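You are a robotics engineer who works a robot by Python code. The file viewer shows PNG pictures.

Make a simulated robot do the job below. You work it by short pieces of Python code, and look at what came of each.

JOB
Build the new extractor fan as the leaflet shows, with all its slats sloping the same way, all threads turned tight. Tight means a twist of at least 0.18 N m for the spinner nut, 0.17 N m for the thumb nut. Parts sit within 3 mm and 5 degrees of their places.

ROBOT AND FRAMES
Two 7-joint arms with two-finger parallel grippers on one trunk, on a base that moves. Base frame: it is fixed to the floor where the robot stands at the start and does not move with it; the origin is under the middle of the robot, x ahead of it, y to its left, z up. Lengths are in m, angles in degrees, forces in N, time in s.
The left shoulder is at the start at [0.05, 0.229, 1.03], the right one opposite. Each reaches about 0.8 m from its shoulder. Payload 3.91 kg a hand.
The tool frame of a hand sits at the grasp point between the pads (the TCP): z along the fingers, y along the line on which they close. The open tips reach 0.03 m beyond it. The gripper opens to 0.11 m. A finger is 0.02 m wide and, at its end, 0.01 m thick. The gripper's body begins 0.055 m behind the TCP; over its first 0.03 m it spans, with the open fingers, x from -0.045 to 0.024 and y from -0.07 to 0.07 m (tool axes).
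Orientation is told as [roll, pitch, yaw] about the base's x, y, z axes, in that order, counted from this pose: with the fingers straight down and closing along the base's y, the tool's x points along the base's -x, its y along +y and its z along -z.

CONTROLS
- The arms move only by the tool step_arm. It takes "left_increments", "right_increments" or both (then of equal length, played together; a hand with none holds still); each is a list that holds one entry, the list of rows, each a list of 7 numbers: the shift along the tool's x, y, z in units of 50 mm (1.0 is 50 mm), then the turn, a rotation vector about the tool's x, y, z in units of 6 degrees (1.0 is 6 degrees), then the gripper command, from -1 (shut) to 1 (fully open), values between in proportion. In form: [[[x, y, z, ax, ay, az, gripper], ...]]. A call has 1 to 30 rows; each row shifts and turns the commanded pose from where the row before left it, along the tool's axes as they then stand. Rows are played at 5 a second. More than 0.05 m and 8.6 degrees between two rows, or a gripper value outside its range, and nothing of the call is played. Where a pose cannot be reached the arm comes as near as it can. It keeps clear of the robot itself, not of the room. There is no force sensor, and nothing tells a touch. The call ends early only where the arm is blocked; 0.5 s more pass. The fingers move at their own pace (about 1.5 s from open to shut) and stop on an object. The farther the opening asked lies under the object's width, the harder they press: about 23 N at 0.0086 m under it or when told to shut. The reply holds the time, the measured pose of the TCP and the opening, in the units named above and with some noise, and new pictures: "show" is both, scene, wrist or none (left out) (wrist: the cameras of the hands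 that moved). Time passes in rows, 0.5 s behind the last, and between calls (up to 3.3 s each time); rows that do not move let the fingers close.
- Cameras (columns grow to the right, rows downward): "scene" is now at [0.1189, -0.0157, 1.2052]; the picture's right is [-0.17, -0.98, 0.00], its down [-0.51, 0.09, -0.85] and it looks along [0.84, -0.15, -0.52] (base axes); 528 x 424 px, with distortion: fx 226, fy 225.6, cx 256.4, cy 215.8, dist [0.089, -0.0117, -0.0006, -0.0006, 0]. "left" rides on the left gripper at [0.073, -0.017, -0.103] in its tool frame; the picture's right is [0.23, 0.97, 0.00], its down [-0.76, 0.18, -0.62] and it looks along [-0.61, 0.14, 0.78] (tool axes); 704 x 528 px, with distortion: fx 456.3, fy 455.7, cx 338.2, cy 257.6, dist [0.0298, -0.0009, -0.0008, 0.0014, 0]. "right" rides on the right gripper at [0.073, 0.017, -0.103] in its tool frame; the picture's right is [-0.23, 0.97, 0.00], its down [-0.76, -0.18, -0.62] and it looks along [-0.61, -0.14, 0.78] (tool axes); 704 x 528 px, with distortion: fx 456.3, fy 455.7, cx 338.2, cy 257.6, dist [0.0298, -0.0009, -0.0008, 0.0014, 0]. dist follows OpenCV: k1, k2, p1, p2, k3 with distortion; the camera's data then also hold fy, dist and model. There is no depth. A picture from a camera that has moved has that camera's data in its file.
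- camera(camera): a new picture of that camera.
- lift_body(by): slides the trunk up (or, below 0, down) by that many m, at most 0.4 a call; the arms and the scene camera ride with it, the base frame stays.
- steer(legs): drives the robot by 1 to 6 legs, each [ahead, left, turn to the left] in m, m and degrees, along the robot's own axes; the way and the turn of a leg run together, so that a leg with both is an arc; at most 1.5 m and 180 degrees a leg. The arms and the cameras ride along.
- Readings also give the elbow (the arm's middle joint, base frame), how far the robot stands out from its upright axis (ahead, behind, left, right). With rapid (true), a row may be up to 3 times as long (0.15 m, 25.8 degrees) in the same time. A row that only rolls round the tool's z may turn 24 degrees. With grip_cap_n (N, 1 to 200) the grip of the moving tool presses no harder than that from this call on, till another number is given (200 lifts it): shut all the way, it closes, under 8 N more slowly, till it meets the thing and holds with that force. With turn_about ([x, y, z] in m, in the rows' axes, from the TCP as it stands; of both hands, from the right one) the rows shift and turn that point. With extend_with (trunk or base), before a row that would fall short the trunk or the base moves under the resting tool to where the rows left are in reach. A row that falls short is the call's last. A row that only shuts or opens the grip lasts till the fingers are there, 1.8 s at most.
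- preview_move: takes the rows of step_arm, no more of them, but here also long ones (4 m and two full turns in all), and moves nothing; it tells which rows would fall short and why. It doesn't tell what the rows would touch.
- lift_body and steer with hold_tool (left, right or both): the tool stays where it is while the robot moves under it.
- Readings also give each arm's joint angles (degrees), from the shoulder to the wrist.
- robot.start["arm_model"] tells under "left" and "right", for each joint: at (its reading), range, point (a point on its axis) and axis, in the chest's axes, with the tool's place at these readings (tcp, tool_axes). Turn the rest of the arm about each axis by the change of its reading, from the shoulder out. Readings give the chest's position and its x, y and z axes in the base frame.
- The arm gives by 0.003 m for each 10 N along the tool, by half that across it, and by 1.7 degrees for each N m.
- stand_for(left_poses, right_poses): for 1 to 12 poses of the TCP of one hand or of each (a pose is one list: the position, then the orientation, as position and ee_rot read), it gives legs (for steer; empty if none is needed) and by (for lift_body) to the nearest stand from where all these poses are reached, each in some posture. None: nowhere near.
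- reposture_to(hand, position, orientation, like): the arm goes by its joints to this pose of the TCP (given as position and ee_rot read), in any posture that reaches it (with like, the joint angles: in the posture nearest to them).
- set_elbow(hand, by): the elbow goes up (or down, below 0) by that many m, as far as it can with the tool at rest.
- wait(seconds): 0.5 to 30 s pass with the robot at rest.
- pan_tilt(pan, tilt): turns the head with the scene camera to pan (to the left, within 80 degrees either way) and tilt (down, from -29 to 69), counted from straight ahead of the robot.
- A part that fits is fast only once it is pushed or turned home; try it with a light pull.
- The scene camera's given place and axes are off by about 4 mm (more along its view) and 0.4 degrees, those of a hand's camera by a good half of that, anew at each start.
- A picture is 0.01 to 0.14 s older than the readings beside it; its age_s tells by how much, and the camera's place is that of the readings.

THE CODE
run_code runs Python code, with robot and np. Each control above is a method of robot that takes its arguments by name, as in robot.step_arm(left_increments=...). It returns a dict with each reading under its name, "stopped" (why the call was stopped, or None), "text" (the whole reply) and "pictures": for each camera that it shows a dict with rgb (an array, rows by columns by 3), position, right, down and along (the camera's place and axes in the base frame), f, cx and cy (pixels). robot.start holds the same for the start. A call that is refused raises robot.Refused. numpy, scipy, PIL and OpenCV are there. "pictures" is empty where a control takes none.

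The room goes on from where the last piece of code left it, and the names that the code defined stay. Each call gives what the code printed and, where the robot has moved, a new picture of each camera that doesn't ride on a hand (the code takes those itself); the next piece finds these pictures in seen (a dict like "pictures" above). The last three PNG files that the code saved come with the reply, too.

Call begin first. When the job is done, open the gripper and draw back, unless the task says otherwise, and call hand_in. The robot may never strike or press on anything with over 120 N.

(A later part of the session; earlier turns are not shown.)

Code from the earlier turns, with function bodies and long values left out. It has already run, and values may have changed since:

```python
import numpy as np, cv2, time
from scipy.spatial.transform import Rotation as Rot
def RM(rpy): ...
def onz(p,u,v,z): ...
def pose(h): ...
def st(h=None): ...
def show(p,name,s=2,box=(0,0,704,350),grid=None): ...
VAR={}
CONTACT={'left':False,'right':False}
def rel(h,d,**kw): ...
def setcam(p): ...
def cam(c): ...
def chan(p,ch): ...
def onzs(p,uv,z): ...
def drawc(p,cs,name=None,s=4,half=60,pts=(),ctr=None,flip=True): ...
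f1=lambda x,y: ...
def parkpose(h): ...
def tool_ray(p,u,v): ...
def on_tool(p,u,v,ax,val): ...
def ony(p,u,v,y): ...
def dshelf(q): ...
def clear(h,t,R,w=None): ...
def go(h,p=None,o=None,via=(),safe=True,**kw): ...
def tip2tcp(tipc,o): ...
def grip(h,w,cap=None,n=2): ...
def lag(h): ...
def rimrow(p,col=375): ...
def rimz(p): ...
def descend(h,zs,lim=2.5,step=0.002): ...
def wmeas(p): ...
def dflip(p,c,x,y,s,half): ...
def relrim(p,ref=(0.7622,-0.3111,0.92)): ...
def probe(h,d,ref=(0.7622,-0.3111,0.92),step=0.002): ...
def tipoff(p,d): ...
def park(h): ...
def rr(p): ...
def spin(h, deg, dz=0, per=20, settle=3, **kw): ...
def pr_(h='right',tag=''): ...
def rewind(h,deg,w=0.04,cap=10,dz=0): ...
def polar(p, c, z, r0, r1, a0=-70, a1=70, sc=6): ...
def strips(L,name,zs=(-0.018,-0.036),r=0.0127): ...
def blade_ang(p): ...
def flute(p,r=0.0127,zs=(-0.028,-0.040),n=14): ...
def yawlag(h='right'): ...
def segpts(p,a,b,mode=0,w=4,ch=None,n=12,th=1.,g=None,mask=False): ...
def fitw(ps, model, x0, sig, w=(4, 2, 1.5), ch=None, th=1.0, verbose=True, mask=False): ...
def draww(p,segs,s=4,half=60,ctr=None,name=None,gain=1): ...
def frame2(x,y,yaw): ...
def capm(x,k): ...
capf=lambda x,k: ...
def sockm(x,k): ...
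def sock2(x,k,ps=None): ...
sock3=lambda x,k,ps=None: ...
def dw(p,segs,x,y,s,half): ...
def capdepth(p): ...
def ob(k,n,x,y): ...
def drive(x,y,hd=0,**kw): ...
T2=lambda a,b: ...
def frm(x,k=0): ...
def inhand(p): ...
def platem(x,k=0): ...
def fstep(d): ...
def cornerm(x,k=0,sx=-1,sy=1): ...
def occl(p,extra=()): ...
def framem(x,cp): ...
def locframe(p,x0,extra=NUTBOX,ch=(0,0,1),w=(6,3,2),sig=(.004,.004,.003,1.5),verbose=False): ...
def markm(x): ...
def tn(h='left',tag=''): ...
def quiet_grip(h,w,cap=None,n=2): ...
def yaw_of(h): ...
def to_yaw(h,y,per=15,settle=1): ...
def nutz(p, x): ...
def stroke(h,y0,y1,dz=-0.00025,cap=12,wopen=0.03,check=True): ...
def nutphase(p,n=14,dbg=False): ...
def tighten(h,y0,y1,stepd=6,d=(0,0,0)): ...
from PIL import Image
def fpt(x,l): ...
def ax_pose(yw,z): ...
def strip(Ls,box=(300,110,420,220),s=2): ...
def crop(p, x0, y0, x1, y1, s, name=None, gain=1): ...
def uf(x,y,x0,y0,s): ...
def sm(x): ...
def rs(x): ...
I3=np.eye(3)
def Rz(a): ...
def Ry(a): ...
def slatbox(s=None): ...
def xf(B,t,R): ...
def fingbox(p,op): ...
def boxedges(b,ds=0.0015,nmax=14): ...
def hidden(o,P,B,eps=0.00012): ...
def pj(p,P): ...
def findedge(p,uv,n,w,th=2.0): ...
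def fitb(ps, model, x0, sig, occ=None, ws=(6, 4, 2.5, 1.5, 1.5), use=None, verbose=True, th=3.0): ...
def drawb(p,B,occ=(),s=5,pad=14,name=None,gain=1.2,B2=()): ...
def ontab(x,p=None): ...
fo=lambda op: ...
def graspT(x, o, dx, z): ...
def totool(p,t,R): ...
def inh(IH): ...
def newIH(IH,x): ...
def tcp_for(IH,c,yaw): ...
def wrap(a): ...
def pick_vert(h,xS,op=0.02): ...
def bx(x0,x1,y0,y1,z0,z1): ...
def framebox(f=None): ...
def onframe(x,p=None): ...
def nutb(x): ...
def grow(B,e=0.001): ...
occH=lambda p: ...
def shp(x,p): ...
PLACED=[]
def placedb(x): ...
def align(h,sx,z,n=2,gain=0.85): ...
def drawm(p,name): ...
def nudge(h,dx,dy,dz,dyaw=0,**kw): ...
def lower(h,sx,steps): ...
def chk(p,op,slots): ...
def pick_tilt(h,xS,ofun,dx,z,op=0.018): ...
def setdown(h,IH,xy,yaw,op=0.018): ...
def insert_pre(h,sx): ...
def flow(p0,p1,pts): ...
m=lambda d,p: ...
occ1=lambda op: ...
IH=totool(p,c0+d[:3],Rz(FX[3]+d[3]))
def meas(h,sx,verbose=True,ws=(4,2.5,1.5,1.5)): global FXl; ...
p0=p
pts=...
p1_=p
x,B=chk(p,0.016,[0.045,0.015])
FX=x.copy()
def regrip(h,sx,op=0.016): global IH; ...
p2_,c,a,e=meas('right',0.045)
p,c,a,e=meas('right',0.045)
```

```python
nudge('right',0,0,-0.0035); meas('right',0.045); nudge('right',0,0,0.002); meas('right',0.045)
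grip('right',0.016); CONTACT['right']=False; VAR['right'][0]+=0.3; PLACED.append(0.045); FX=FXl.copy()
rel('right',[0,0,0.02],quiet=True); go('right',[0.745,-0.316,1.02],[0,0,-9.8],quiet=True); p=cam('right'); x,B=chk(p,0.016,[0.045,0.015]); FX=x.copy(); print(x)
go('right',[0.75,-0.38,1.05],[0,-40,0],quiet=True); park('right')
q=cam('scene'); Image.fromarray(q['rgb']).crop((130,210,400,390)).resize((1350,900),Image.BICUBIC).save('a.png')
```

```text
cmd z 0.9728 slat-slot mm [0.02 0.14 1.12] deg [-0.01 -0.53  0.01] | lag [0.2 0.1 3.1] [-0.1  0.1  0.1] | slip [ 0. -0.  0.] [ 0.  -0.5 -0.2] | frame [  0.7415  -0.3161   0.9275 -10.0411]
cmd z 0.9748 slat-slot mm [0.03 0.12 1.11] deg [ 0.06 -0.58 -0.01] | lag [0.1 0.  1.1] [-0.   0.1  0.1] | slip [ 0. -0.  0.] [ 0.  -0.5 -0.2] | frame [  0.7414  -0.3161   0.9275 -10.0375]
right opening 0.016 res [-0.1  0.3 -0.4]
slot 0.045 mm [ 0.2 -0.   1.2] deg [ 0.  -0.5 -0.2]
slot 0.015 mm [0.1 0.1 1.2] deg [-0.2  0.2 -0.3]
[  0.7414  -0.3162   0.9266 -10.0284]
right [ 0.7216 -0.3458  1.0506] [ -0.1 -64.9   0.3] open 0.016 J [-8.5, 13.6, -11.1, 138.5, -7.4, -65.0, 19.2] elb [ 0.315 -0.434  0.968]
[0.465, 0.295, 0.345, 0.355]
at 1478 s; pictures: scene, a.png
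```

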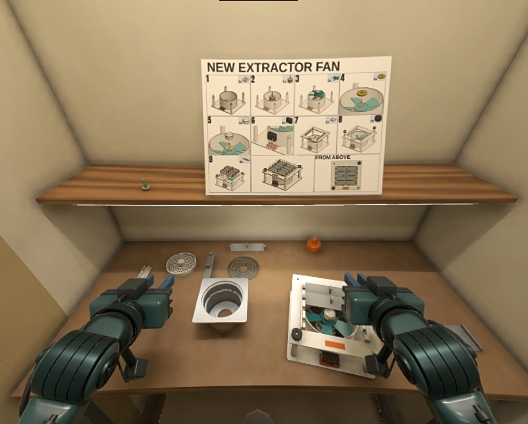

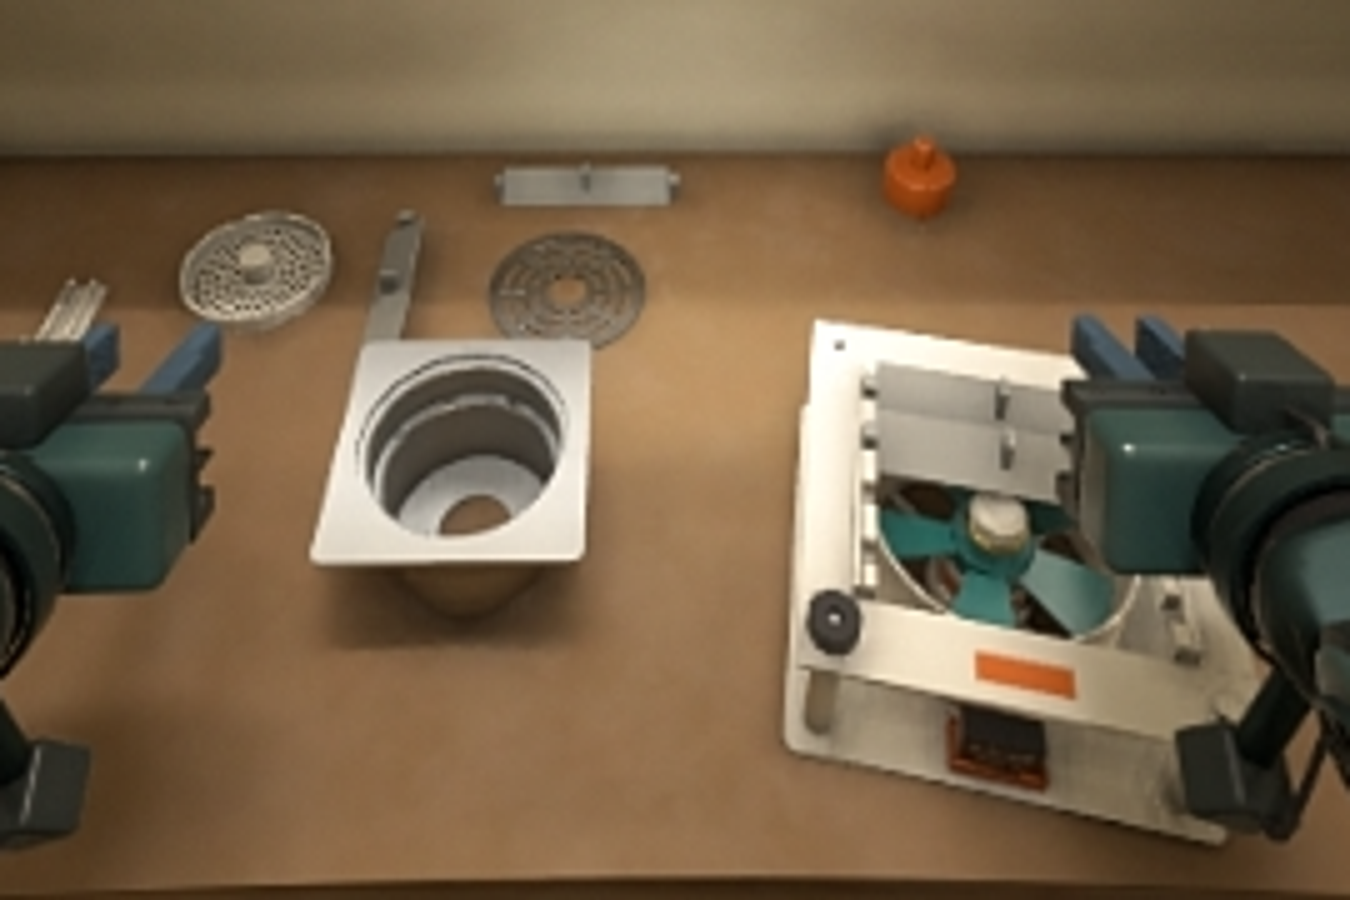

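```python
drive(0.375,-0.22,0); st(); grip('left',0.018,cap=200)
go('left',[0.88,-0.08,1.0],[0,-42,0]); pA=cam('left')
go('left',[0.97,-0.10,0.94],[0,-36,0]); p=cam('left'); show(p,'a.png',s=2); show(pA,'b.png',s=2)
```

```text
base [ 0.3713 -0.2203  0.    ] out [0.465, 0.295, 0.345, 0.356]
left [ 0.7993 -0.0118  1.0505] [  0.5 -65.1  -0.7] open 0.0327 J [-10.5, 11.9, -9.9, 139.6, -7.2, -64.0, 16.8] elb [0.385 0.068 0.965]
right [ 0.807  -0.4289  1.0502] [ -0.  -64.9   0.2] open 0.016 J [-8.4, 13.7, -11.2, 138.5, -7.5, -65.0, 19.4] elb [ 0.398 -0.52   0.97 ]
base [ 0.3713 -0.2203] 0.0 chest z 1.2711 out [0.465, 0.295, 0.345, 0.356]
left opening 0.0183 res [0.  0.  0.1]
left [ 0.8798 -0.0802  0.9998] [  0.1 -41.9  -0.2] res [-0.2 -0.2 -0.1] [ 0.1  0.1 -0.1] open 0.0183 J [ 14   0 -17 114  -8 -88  15] elb [0.52 0.   0.97]
left [ 0.97   -0.0997  0.9402] [ -0.  -36.1   0. ] res [0.  0.6 0.4] [-0.  -0.1  0. ] open 0.0183 J [ 27  -4 -16  84  -6 -76  16] elb [ 0.58 -0.02  1.  ]
at 1485 s; pictures: scene, a.png, b.png
```

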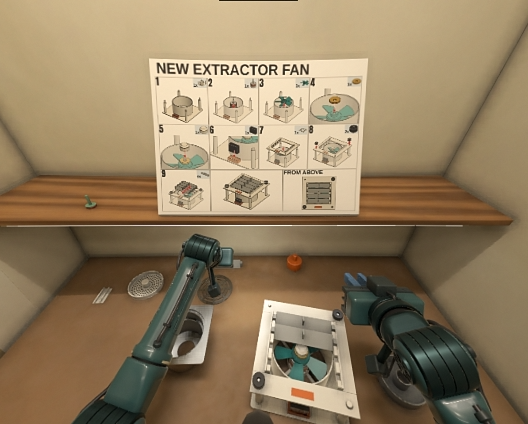

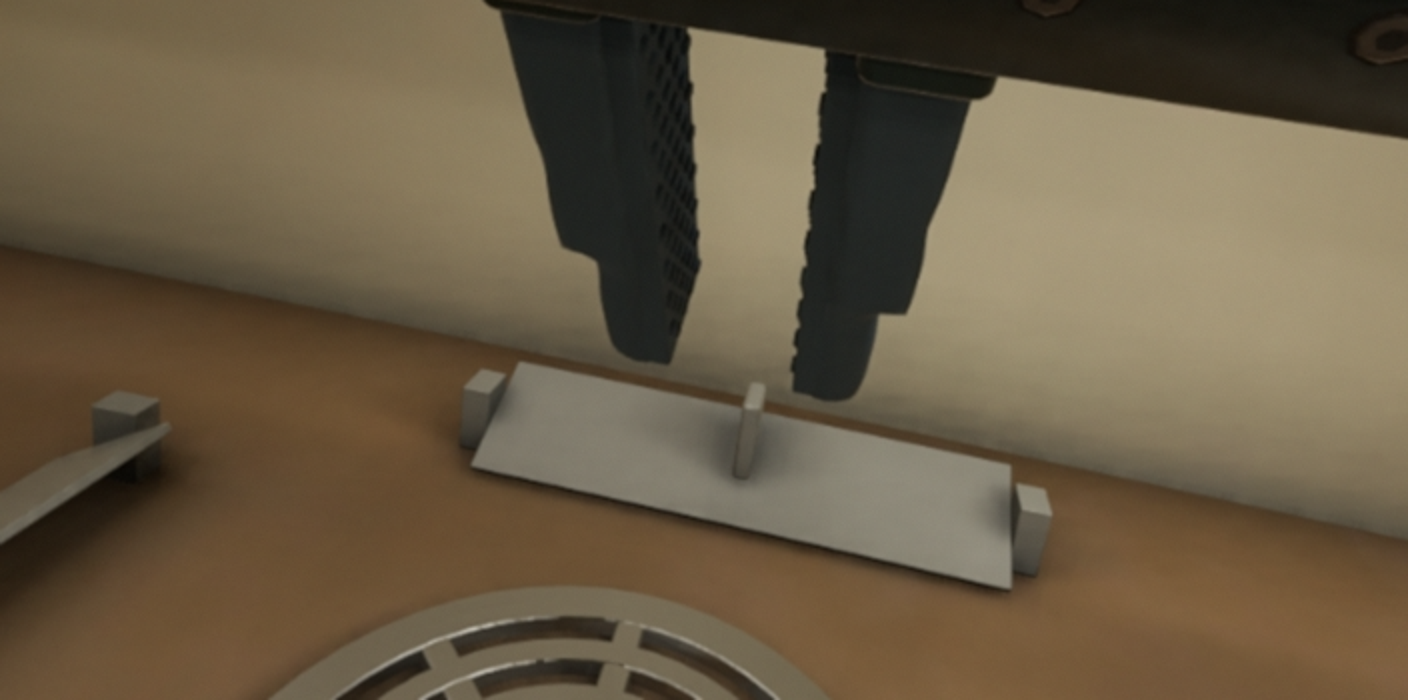

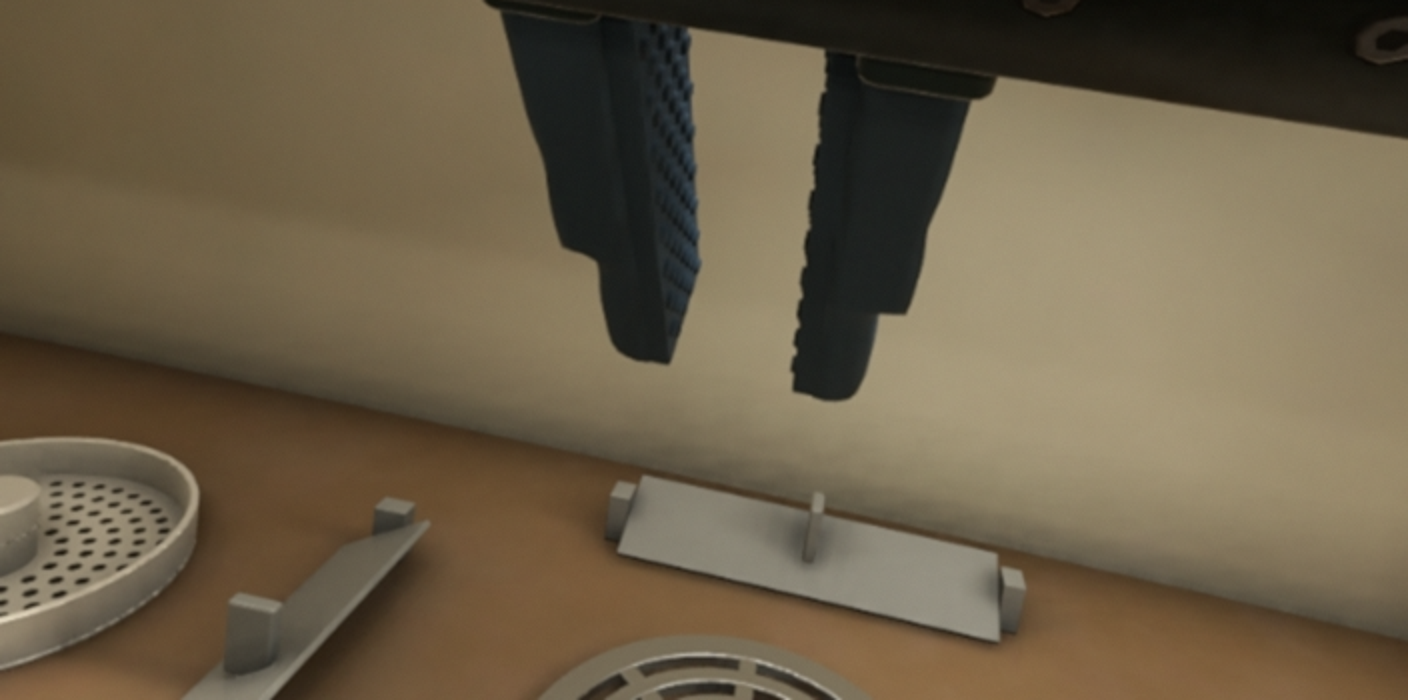

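```python
a=onz(p,*uf(470,447,0,178,2),0.8505); b=onz(p,*uf(1026,574,0,178,2),0.8505); print(a,b)
x0=np.r_[(a+b)[:2]/2+[0.005,0],0.8505,np.degrees(np.arctan2(-(a-b)[0],(a-b)[1]))]
xB=fitb([p],ontab,x0,[.004,.004,.0004,3],fo(0.018),ws=(8,5,3,1.5,1.5)); drawb(p,ontab(xB),fingbox(p,.018),name='b.png',gain=1.3)
go('left',[1.005,xB[1],0.915],[0,-32,xB[3]],quiet=True)
IH=pick_tilt('left',xB,lambda x:[0,-30,wrap(x[3])],0.0025,0.0145)
```

```text
[ 1.0342 -0.0331  0.8505] [ 1.0343 -0.1659  0.8505]
fitb [ 1.0381 -0.0995  0.851   0.7695] n 235 mad 0.56
fitb [ 1.0372 -0.0989  0.8515  0.4051] n 226 mad 0.58
left [ 1.0248 -0.099   0.8919] [  0.  -30.    0.4] res [-0.   1.  -0.4] [ 0.1 -0.2  0.1] open 0.0183 J [ 40  -6 -13  54  -4 -66  16] elb [ 0.64 -0.03  1.05]
fitb [ 1.0362 -0.0992  0.8513  0.2065] n 202 mad 0.43
slat in tool before [ 0.0102 -0.0004  0.0406]
left opening 0.0029 res [ 0.1  1.  -0.3]
fitb [ 1.0361 -0.0988  0.8511  0.0281] n 170 mad 0.48
fitb [-0.0001  0.     -0.0001 -0.0082 -1.0211  0.0041] n 157 mad 0.33
IH [ 0.0099 -0.0001  0.0407] 0.0029
at 1490 s; pictures: scene, b.png, a.png
```

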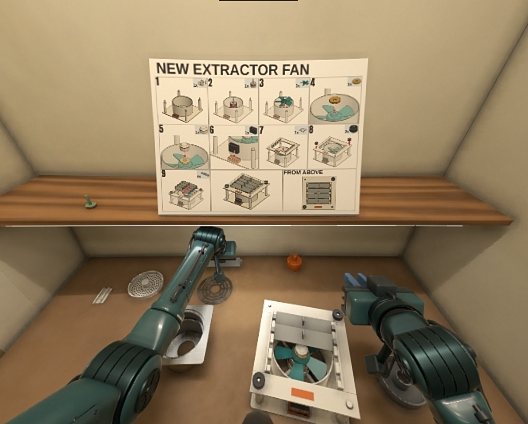

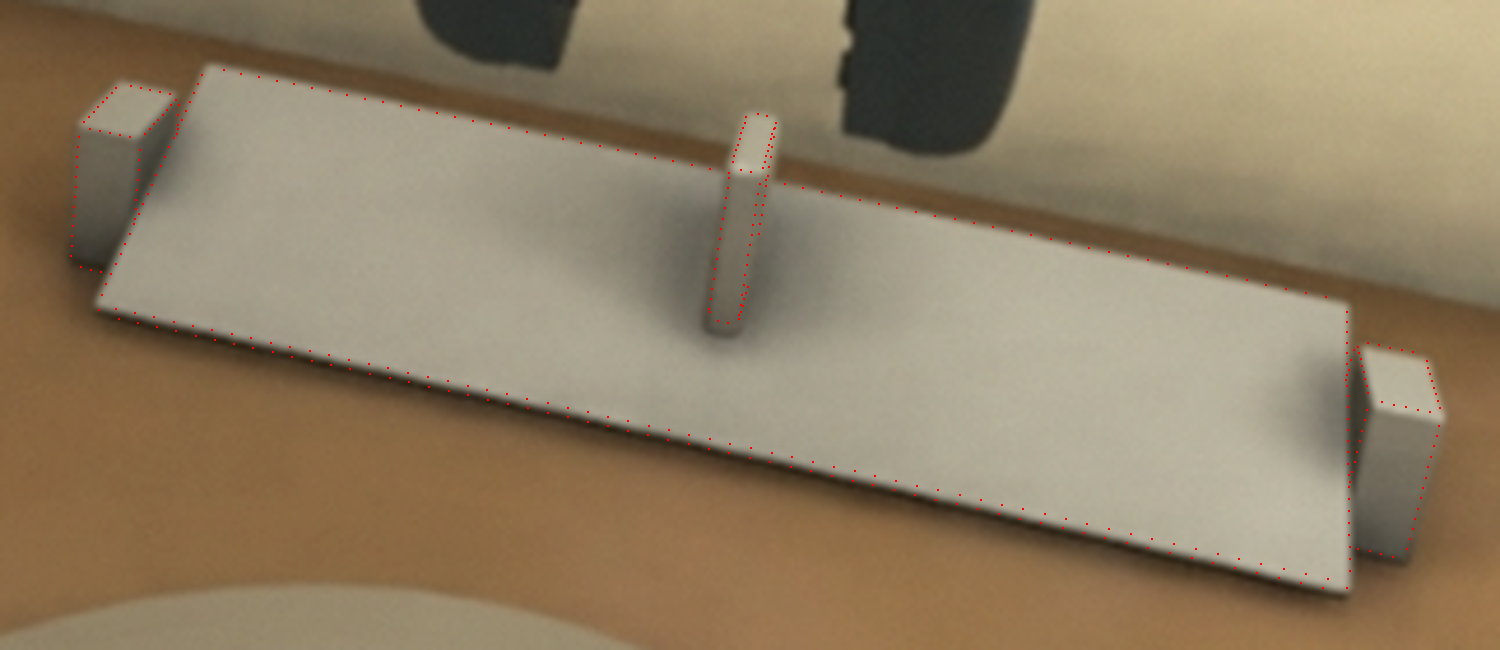

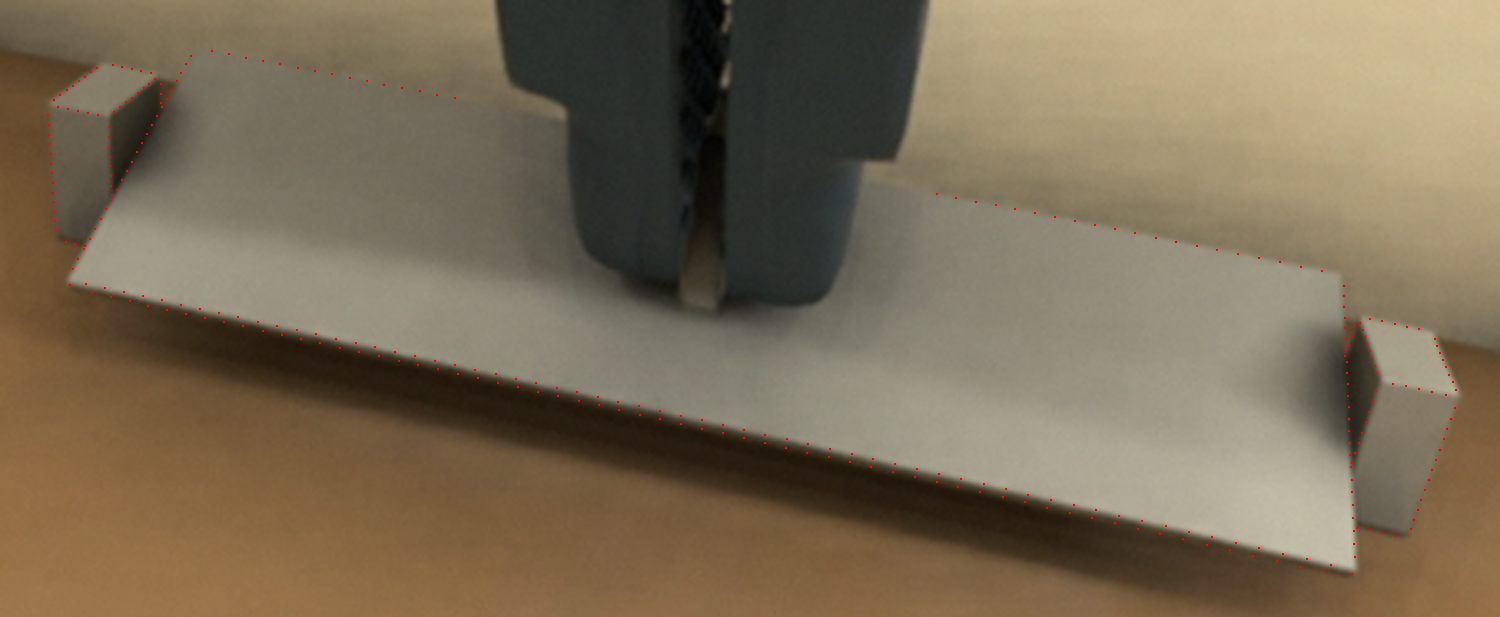

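```python
_sb=slatbox; THIN=True
def slatbox(s=None):
    B=_sb(s)
    if THIN: c,Q,h=B[3]; B[3]=(c+Q[:,2]*(h[2]-0.00015),Q,np.array([h[0],h[1],0.00015]))
    return B
IH=(IH[0],RM([0,-30,0]).T)
p=cam('left'); d=fitb([p],inh(IH),np.zeros(6),[.001,.001,.001,1,.3,1],fo(0.003)); IH=newIH(IH,d); print(IH[0]); drawb(p,inh(IH)(np.zeros(6),p),fingbox(p,.003),name='a.png',gain=1.4)
OB_=[0,-30,0]
go('left',[0.87,-0.10,1.04],OB_,via=[([1.01,-0.10,0.908],OB_),([0.98,-0.10,0.917],OB_),([0.945,-0.10,0.93],OB_),([0.905,-0.10,0.955],OB_),([0.88,-0.10,1.0],OB_)])
go('left',[0.84,-0.07,1.05],OB_,quiet=True)
drive(0.27,-0.335,0); st()
```

```text
fitb [-0.0002 -0.0001 -0.0001  0.0618 -0.061  -0.2619] n 213 mad 0.35
[ 0.0101 -0.0001  0.0408]
left [ 0.8705 -0.0998  1.04  ] [ -0.  -29.9   0. ] res [ 1.4  0.4 -0.1] [-0.1  0.2 -0. ] open 0.0029 J [  25   -5  -17  112   -7 -108   14] elb [ 0.57 -0.03  1.  ]
base [ 0.2715 -0.3368  0.1   ] out [0.491, 0.295, 0.295, 0.356]
left [ 0.7397 -0.1843  1.051 ] [  0.  -29.8   0. ] open 0.0029 J [21.7, -2.6, -14.0, 120.8, -4.8, -113.5, 11.5] elb [ 0.456 -0.125  0.992]
right [ 0.7058 -0.543   1.051 ] [ -0.1 -64.9   0.2] open 0.016 J [-8.4, 13.7, -11.3, 138.5, -7.5, -65.0, 19.4] elb [ 0.3   -0.635  0.968]
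base [ 0.2715 -0.3368] 0.1 chest z 1.2705 out [0.491, 0.295, 0.295, 0.356]
at 1497 s; pictures: scene, a.png
```

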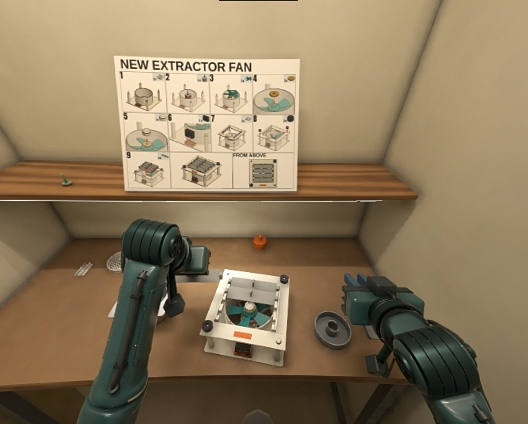

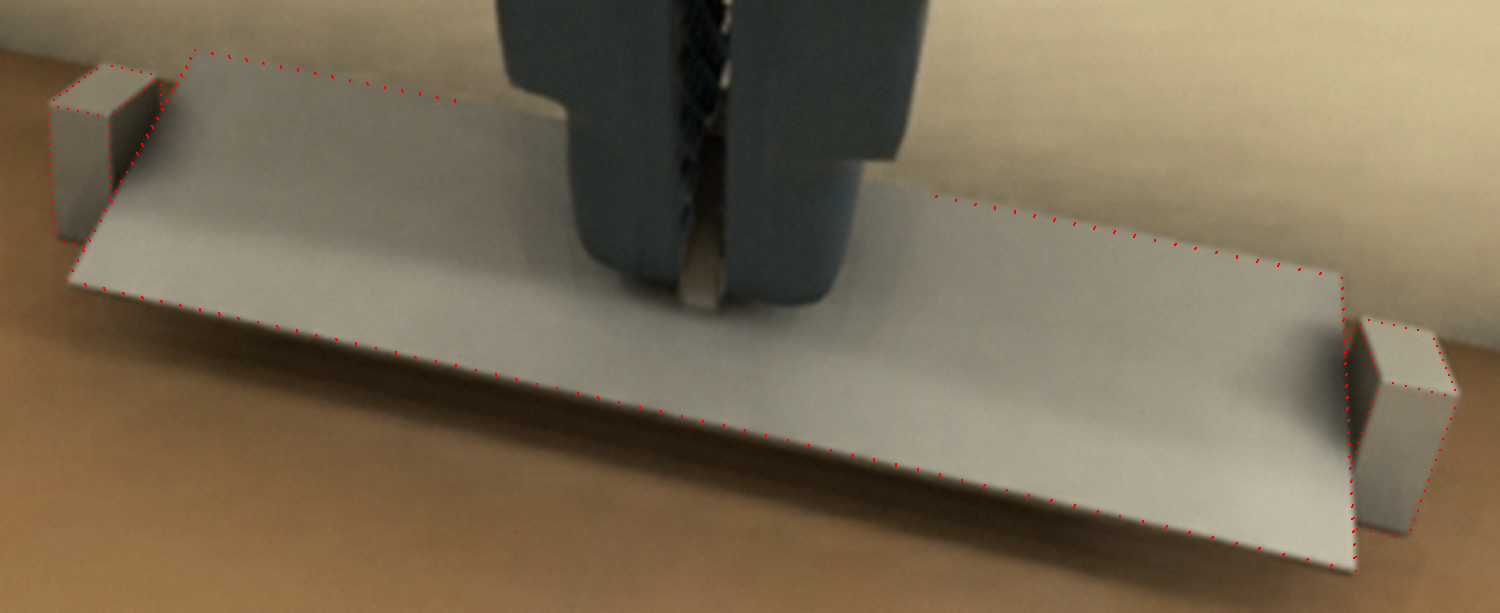

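```python
t,o=tcp_for(IH,fpt(FX,[-0.015,0,0.05]),FX[3]); go('left',t,o)
p,c,a,e=meas('left',-0.015,ws=(8,5,3,1.5,1.5)); FX=FXl.copy()
def chk(p,op,slots,held=False):
    hb=grow(inh(IH)(np.zeros(6),p),0.0015) if held else []
    x=fitb([p],onframe,FX,[.002,.002,.001,1],lambda p: fingbox(p,op)+nutb(FX)+grow(placedb(FX+[0,0,0.001,0]))+hb,ws=(4,2.5,1.5,1.5),verbose=False); B=[]
    for s in slots:
        m=lambda d,p: xf(slatbox(),fpt(x,np.array([s,0,0.0007])+d[:3]),Rz(x[3])@Rot.from_rotvec(d[3:],degrees=True).as_matrix())
        oth=[b for k in PLACED if k!=s for b in xf(slatbox(),fpt(x,[k,0,0.0008]),Rz(x[3]))]
        d=fitb([p],m,np.zeros(6),[.001,.001,.002,1,1,1],lambda p: fingbox(p,op)+onframe(x)[:12]+grow(oth,0.0007)+hb,ws=(4,2.5,1.5,1.5),verbose=False); print('slot',s,'mm',(d[:3]*1e3+[0,0,.7]).round(1),'deg',d[3:].round(1)); B+=m(d,p)
    return x,B
x,B=chk(p,0.003,[0.045,0.015],True); drawb(p,B+inh(IH)(p['dd'],p),fingbox(p,0.003),name='a.png',gain=1,pad=90,B2=onframe(x)[:12])
```

```text
idle elbow lowered [ 0.2929 -0.6034  0.9643]
left [ 0.7151 -0.3117  1.0176] [ -0.2 -29.9  -9.7] res [-0.1 -0.2  0.5] [-0.1  0.  -0. ] open 0.0029 J [  20   -7  -33  114   -7 -107   21] elb [ 0.44 -0.16  0.99]
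cmd z 1.0174 slat-slot mm [-1.02 -1.3  48.11] deg [-0.17 -0.39  0.16] | lag [-0.  -0.   0.2] [-0.1  0.  -0. ] | slip [0.1 0.  0.2] [ 0.  -0.4 -0.1] | frame [  0.7427  -0.3154   0.9292 -10.2918]
Traceback (most recent call last):
  File "code190", line 11, in <module>
    x,B=chk(p,0.003,[0.045,0.015],True); drawb(p,B+inh(IH)(p['dd'],p),fingbox(p,0.003),name='a.png',gain=1,pad=90,B2=onframe(x)[:12])
        ~~~^^^^^^^^^^^^^^^^^^^^^^^^^^^^
  File "code190", line 9, in chk
    d=fitb([p],m,np.zeros(6),[.001,.001,.002,1,1,1],lambda p: fingbox(p,op)+onframe(x)[:12]+grow(oth,0.0007)+hb,ws=(4,2.5,1.5,1.5),verbose=False); print('slot',s,'mm',(d[:3]*1e3+[0,0,.7]).round(1),'deg',d[3:].round(1)); B+=m(d,p)
  File "code152", line 56, in fitb
    Jc.append(((pj(p,P2[ok])-uv[ok])*n[ok]).sum(1)/1e-3 if len(P2)==len(P) else np.zeros(ok.sum()))
                ~~^^^^^^^^^^
  File "code152", line 31, in pj
    def pj(p,P): return np.asarray(proj(p,np.atleast_2d(P))).reshape(-1,2)
                                   ~~~~^^^^^^^^^^^^^^^^^^^^
TypeError: 'NoneType' object is not subscriptable
at 1499 s; pictures: scene
```

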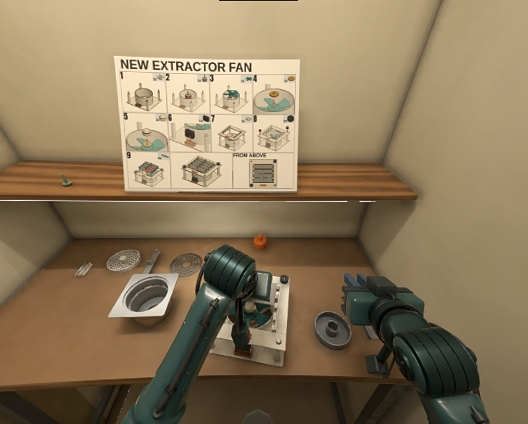

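```python
show(p,'b.png',s=2)
x,B=chk(p,0.003,[0.015],True); drawb(p,B+inh(IH)(p['dd'],p),fingbox(p,0.003),name='a.png',gain=1,pad=70,B2=onframe(x)[:12])
```

```text
slot 0.015 mm [0.1 0.  0.8] deg [-0.  -0.  -0.1]
at 1499 s; pictures: b.png, a.png
```

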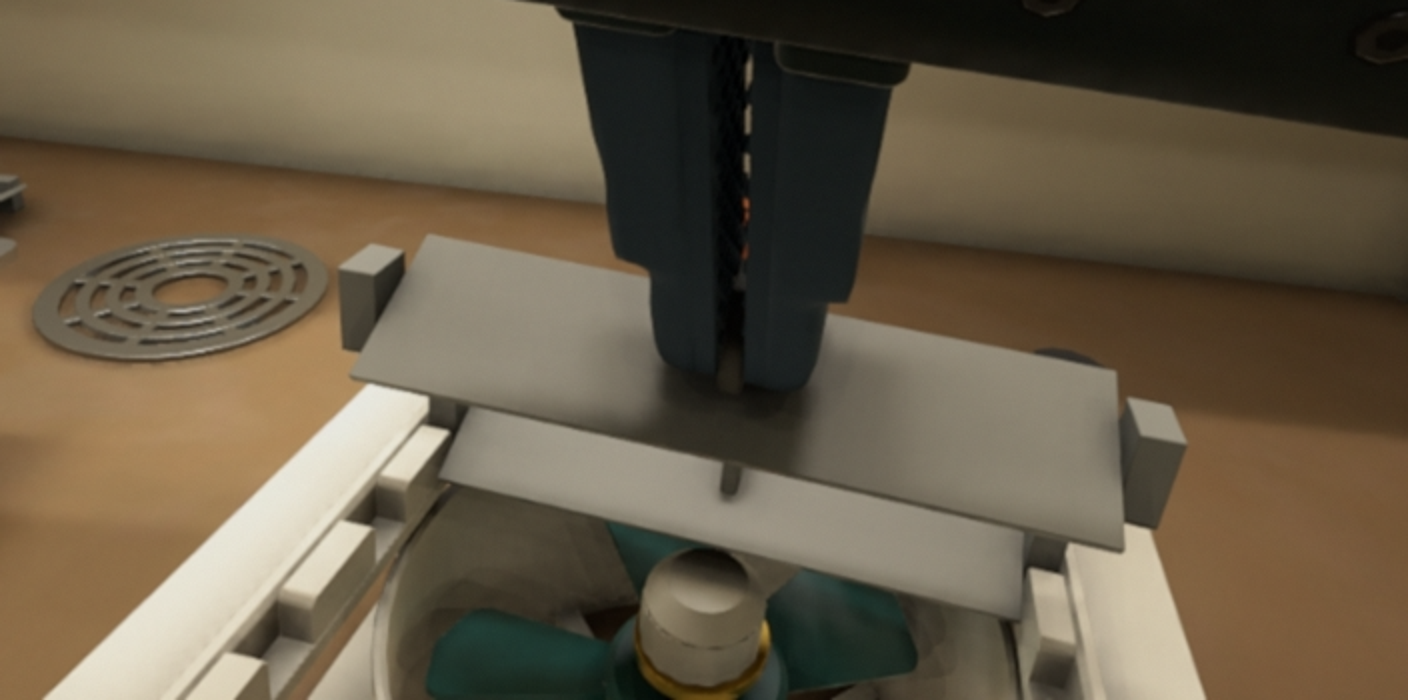

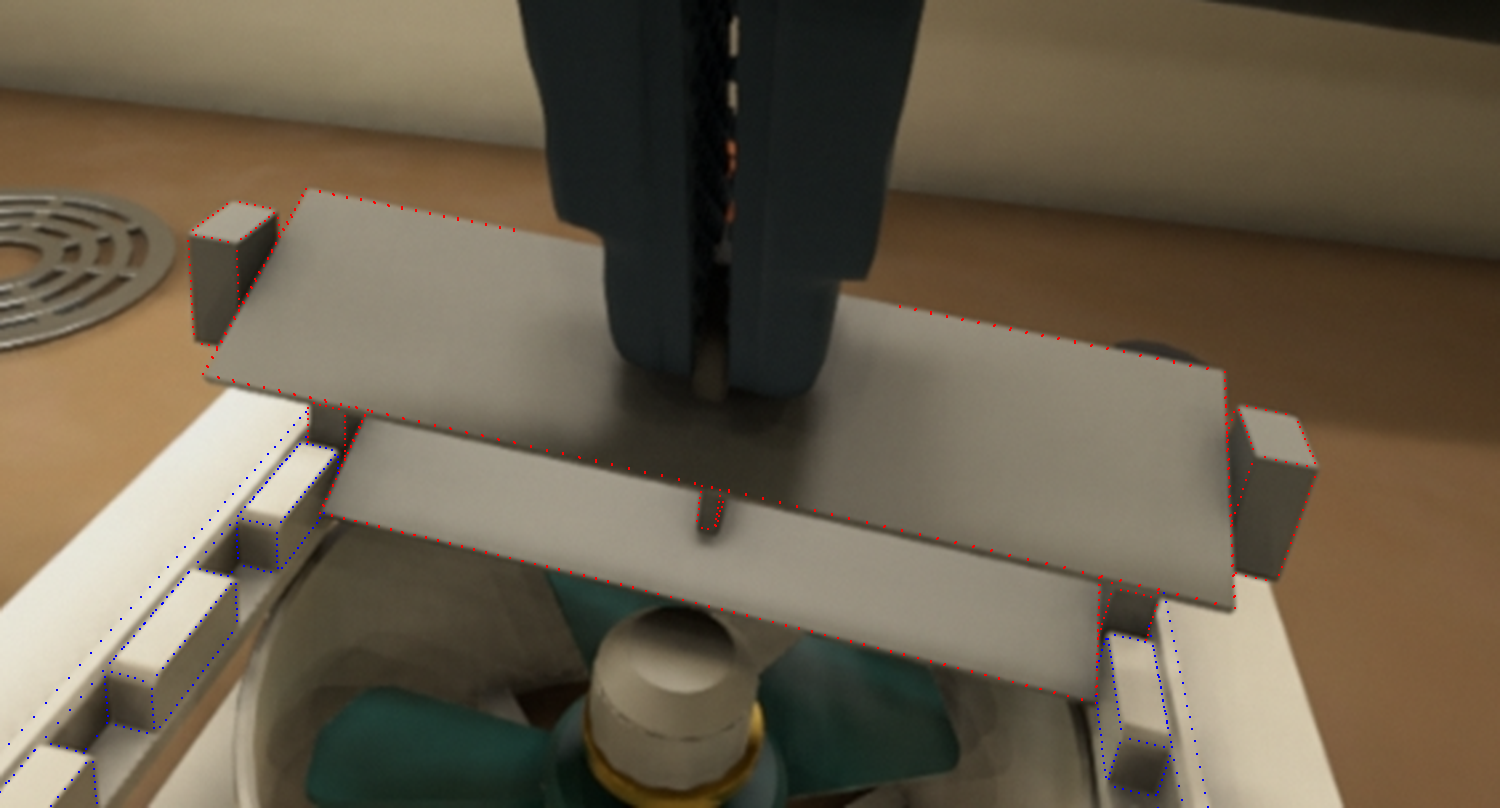

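```python
IH=newIH(IH,p['dd']*[1,1,1,1,0.5,1])
p,c,a,e=insert_pre('left',-0.015)
if abs(c[0])<0.0008 and abs(c[1])<0.0009 and abs(a[2])<0.45:
    CONTACT['left']=True; p,c,a,e=lower('left',-0.015,[0.002,0.002,0.002,0.002,0.002,0.0015,0.001,0.001])
drawm(p,'a.png')
```

```text
cmd z 1.0174 slat-slot mm [-1.05 -1.24 48.02] deg [-0.19 -0.45  0.06] | lag [-0.  -0.   0.2] [-0.1  0.  -0. ] | slip [-0.  0.  0.] [-0.  -0.3 -0. ] | frame [  0.7427  -0.3154   0.9293 -10.2208]
cmd z 0.9933 slat-slot mm [-0.12 -0.46 24.07] deg [-0.08 -0.5  -0.08] | lag [-0.2 -0.7 -0.1] [-0.1  0.   0. ] | slip [-0.1  0.  -0. ] [-0.  -0.3 -0. ] | frame [  0.7426  -0.3159   0.929  -10.0823]
cmd z 0.9933 slat-slot mm [-0.14 -0.44 24.07] deg [-0.09 -0.51 -0.1 ] | lag [-0.2 -0.7 -0.1] [-0.1  0.   0. ] | slip [-0.1  0.  -0. ] [-0.  -0.3 -0. ] | frame [  0.7426  -0.3159   0.929  -10.0665]
cmd z 0.9816 slat-slot mm [-0.25  0.31 12.23] deg [ 0.24 -0.16 -0.27] | lag [-0.5 -0.1 -0.2] [ 0.1  0.1 -0.1] | slip [-0.  0. -0.] [-0.  -0.1 -0. ] | frame [ 0.7423 -0.316   0.9291 -9.9521]
cmd z 0.9796 slat-slot mm [-0.63  0.21 11.06] deg [ 0.3  -0.13  0.28] | lag [-0.4  0.1  0.5] [ 0.1  0.1 -0.1] | slip [-0.   0.  -0.1] [-0. -0.  0.] | frame [  0.7423  -0.3159   0.9288 -10.4896]
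cmd z 0.9776 slat-slot mm [-0.86  0.41  9.04] deg [ 0.26 -0.16 -0.13] | lag [-0.6  0.2  1.4] [ 0.1  0.1 -0.1] | slip [-0.1  0.  -0. ] [-0. -0. -0.] | frame [  0.7424  -0.316    0.9297 -10.1335]
cmd z 0.9756 slat-slot mm [-0.68  0.41  6.37] deg [ 0.23 -0.11  0.32] | lag [-0.6  0.1 -0.5] [0.1 0.1 0. ] | slip [-0.   0.  -0.1] [-0.1 -0.1 -0.1] | frame [  0.7422  -0.3161   0.9286 -10.5123]
cmd z 0.9736 slat-slot mm [-0.99 -0.8   5.5 ] deg [ 0.29 -0.24  0.39] | lag [-0.5 -0.5  0.7] [ 0.2  0.1 -0. ] | slip [-0.1  0.  -0. ] [-0.1 -0.2 -0. ] | frame [  0.7428  -0.3156   0.9286 -10.6125]
cmd z 0.9716 slat-slot mm [0.05 0.26 2.79] deg [ 0.27 -0.2  -0.22] | lag [ 0.7 -0.4  0.2] [ 0.2  0.1 -0. ] | slip [-0.1  0.  -0. ] [-0.1 -0.2 -0.1] | frame [  0.7428  -0.3162   0.9288 -10.0048]
cmd z 0.9701 slat-slot mm [-0.85 -0.26  0.66] deg [ 0.02 -0.58 -0.52] | lag [-0.6  0.2 -0.8] [ 0.1 -0.1  0. ] | slip [-0.1  0.  -0. ] [-0.2 -0.3 -0. ] | frame [ 0.7427 -0.3154  0.9285 -9.6898]
cmd z 0.9691 slat-slot mm [-0.79 -0.2   0.69] deg [-0.05 -0.57 -0.47] | lag [-0.6  0.4  0.2] [ 0.  -0.1 -0. ] | slip [-0.1  0.  -0. ] [-0.2 -0.3 -0.1] | frame [ 0.7426 -0.3153  0.9285 -9.8065]
cmd z 0.9681 slat-slot mm [-0.5  -0.09  0.67] deg [ 0.04 -0.61 -0.02] | lag [-0.7  0.3  1.2] [ 0.1 -0.2  0. ] | slip [-0.1  0.  -0.1] [-0.2 -0.3 -0.1] | frame [  0.7423  -0.3154   0.9285 -10.2188]
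at 1510 s; pictures: scene, a.png
```

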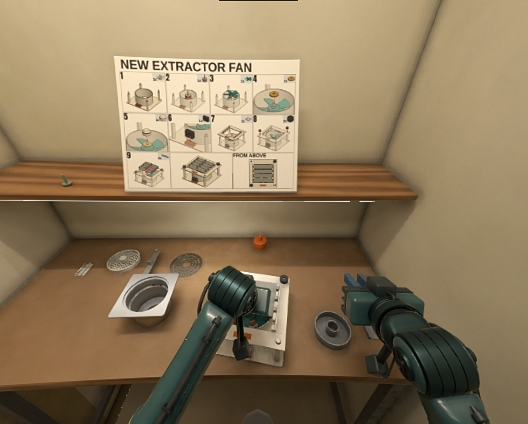

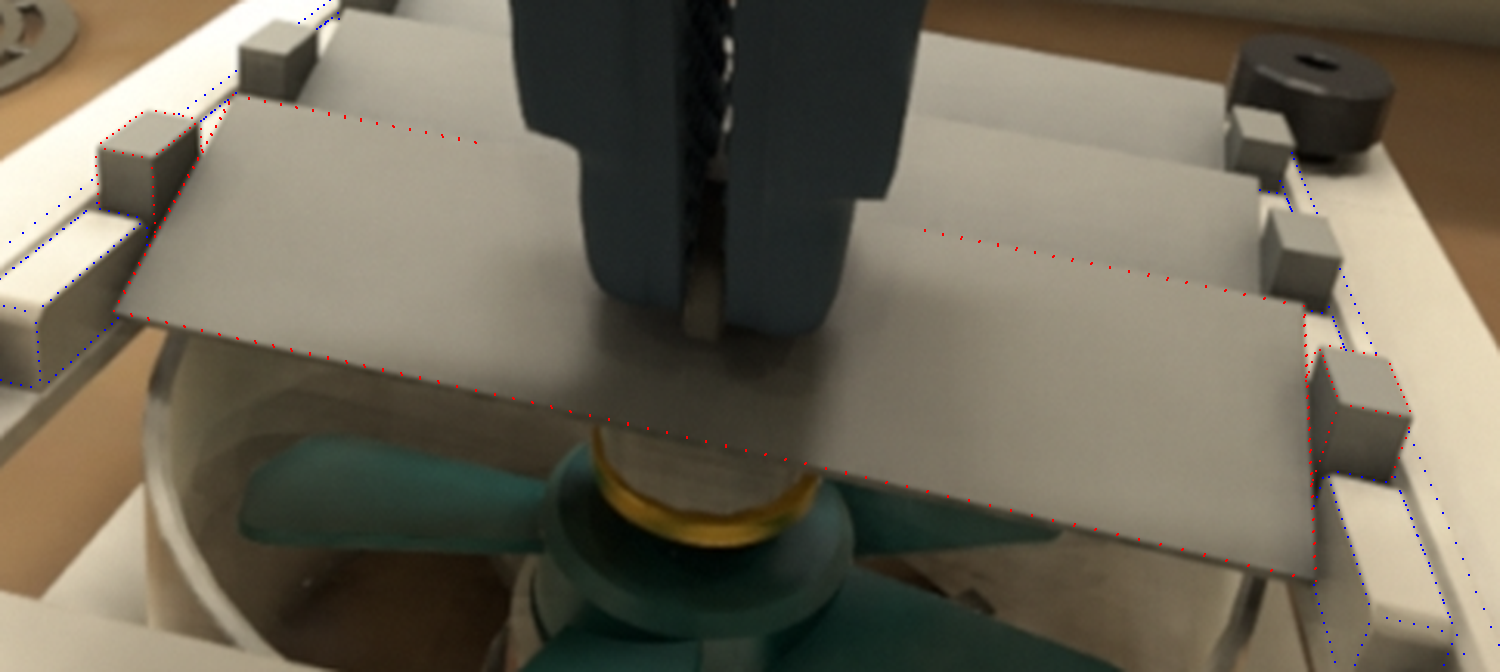

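```python
def finish(h,sx,back):
    nudge(h,0,0,-0.0025); p0,c,a,e=meas(h,sx)
    pts=pj(p0,np.array([fpt(p0['fx'],l) for l in([0.08,-0.08,0.015],[back,0.065,0.016],[back,-0.065,0.016])]))
    nudge(h,0,0,e[2]*1e-3); meas(h,sx); nudge(h,0,0,0.0012); p,c,a,e=meas(h,sx); print('flow',np.round(flow(p0,p,pts).astype(float),1).tolist())
    nudge(h,0,0,-0.0025); meas(h,sx)
finish('left',-0.015,0.015)
```

```text
cmd z 0.9656 slat-slot mm [-0.2  -0.01  0.69] deg [ 0.08 -0.72  0.36] | lag [ 0.1 -0.   3.5] [ 0.1 -0.2  0. ] | slip [-0.  0. -0.] [-0.2 -0.3 -0.1] | frame [  0.7428  -0.3159   0.9283 -10.6395]
cmd z 0.9691 slat-slot mm [-0.22 -0.01  0.7 ] deg [ 0.04 -0.6   0.32] | lag [-0.1  0.   0.2] [ 0.1 -0.2  0. ] | slip [-0.1  0.  -0.1] [-0.2 -0.3 -0.1] | frame [  0.7425  -0.3159   0.9284 -10.6047]
cmd z 0.9703 slat-slot mm [-0.24 -0.04  0.7 ] deg [ 0.11 -0.54  0.31] | lag [-0.2  0.  -1. ] [ 0.2 -0.2  0.1] | slip [-0.   0.  -0.1] [-0.2 -0.2 -0.1] | frame [  0.7425  -0.3158   0.9284 -10.5686]
flow [[0.2, 0.6], [-0.2, 0.7], [-0.6, 0.4]]
cmd z 0.9678 slat-slot mm [-0.22 -0.03  0.7 ] deg [ 0.13 -0.67  0.36] | lag [-0.2 -0.   1.5] [ 0.2 -0.2  0.1] | slip [-0.   0.  -0.1] [-0.2 -0.3 -0.1] | frame [  0.7425  -0.3159   0.9285 -10.6232]
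at 1514 s; pictures: scene
```

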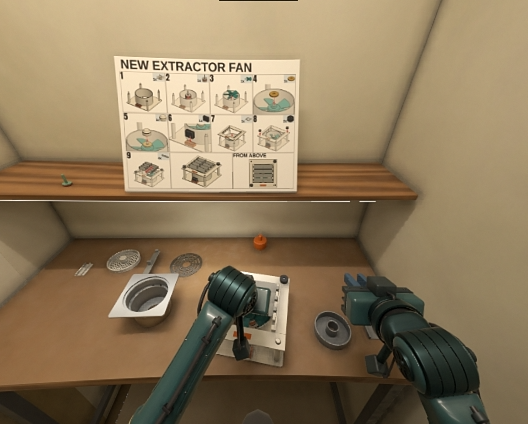

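```python
nudge('left',0,0,0.0012); grip('left',0.018); CONTACT['left']=False; VAR['left'][0]+=0.3; PLACED.append(-0.015)
rel('left',[-0.012,0,0.022],quiet=True); rel('left',[0,0,0.03],quiet=True); p=cam('left'); FX[3]=-10.1; x,B=chk(p,0.018,[0.045,0.015,-0.015]); FX=x.copy(); print(x); drawb(p,B,fingbox(p,0.018),name='a.png',gain=1,pad=50,B2=onframe(x)[:12])
go('left',[0.72,-0.15,1.05],[0,-45,0],quiet=True)
drive(0.385,-0.215,0); st()
go('left',[0.88,0.02,0.99],[0,-38,0]); p=cam('left'); show(p,'b.png',s=2)
```

```text
left opening 0.0181 res [0.3 1.2 0.6]
slot 0.045 mm [-0.1 -0.   1. ] deg [-0.1 -0.3 -0.1]
slot 0.015 mm [-0.2 -0.2  1.2] deg [ 0.  -0.4 -0.1]
slot -0.015 mm [-0.3 -0.2  1.4] deg [-0.1 -0.5 -0. ]
[  0.7424  -0.3159   0.9285 -10.3482]
base [ 0.3861 -0.2162 -0.1   ] out [0.476, 0.295, 0.345, 0.32]
left [ 0.8347 -0.0301  1.0494] [  0.3 -44.8  -0.4] open 0.0181 J [10.6, 11.8, -16.0, 132.9, 0.4, -97.0, 19.7] elb [0.512 0.073 0.976]
right [ 0.8191 -0.4236  1.0506] [ -0.1 -64.9   0.1] open 0.016 J [-9.4, 7.8, -8.5, 138.6, -6.7, -64.4, 12.7] elb [ 0.407 -0.482  0.964]
base [ 0.3861 -0.2162] -0.1 chest z 1.2694 out [0.476, 0.295, 0.345, 0.32]
left [0.8794 0.0197 0.9911] [  0.1 -38.    0. ] res [-0.5 -0.3  1. ] [0.1 0.  0.1] open 0.0181 J [ 12  15  -9 118   9 -89  15] elb [0.52 0.09 0.98]
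at 1524 s; pictures: scene, a.png, b.png
```

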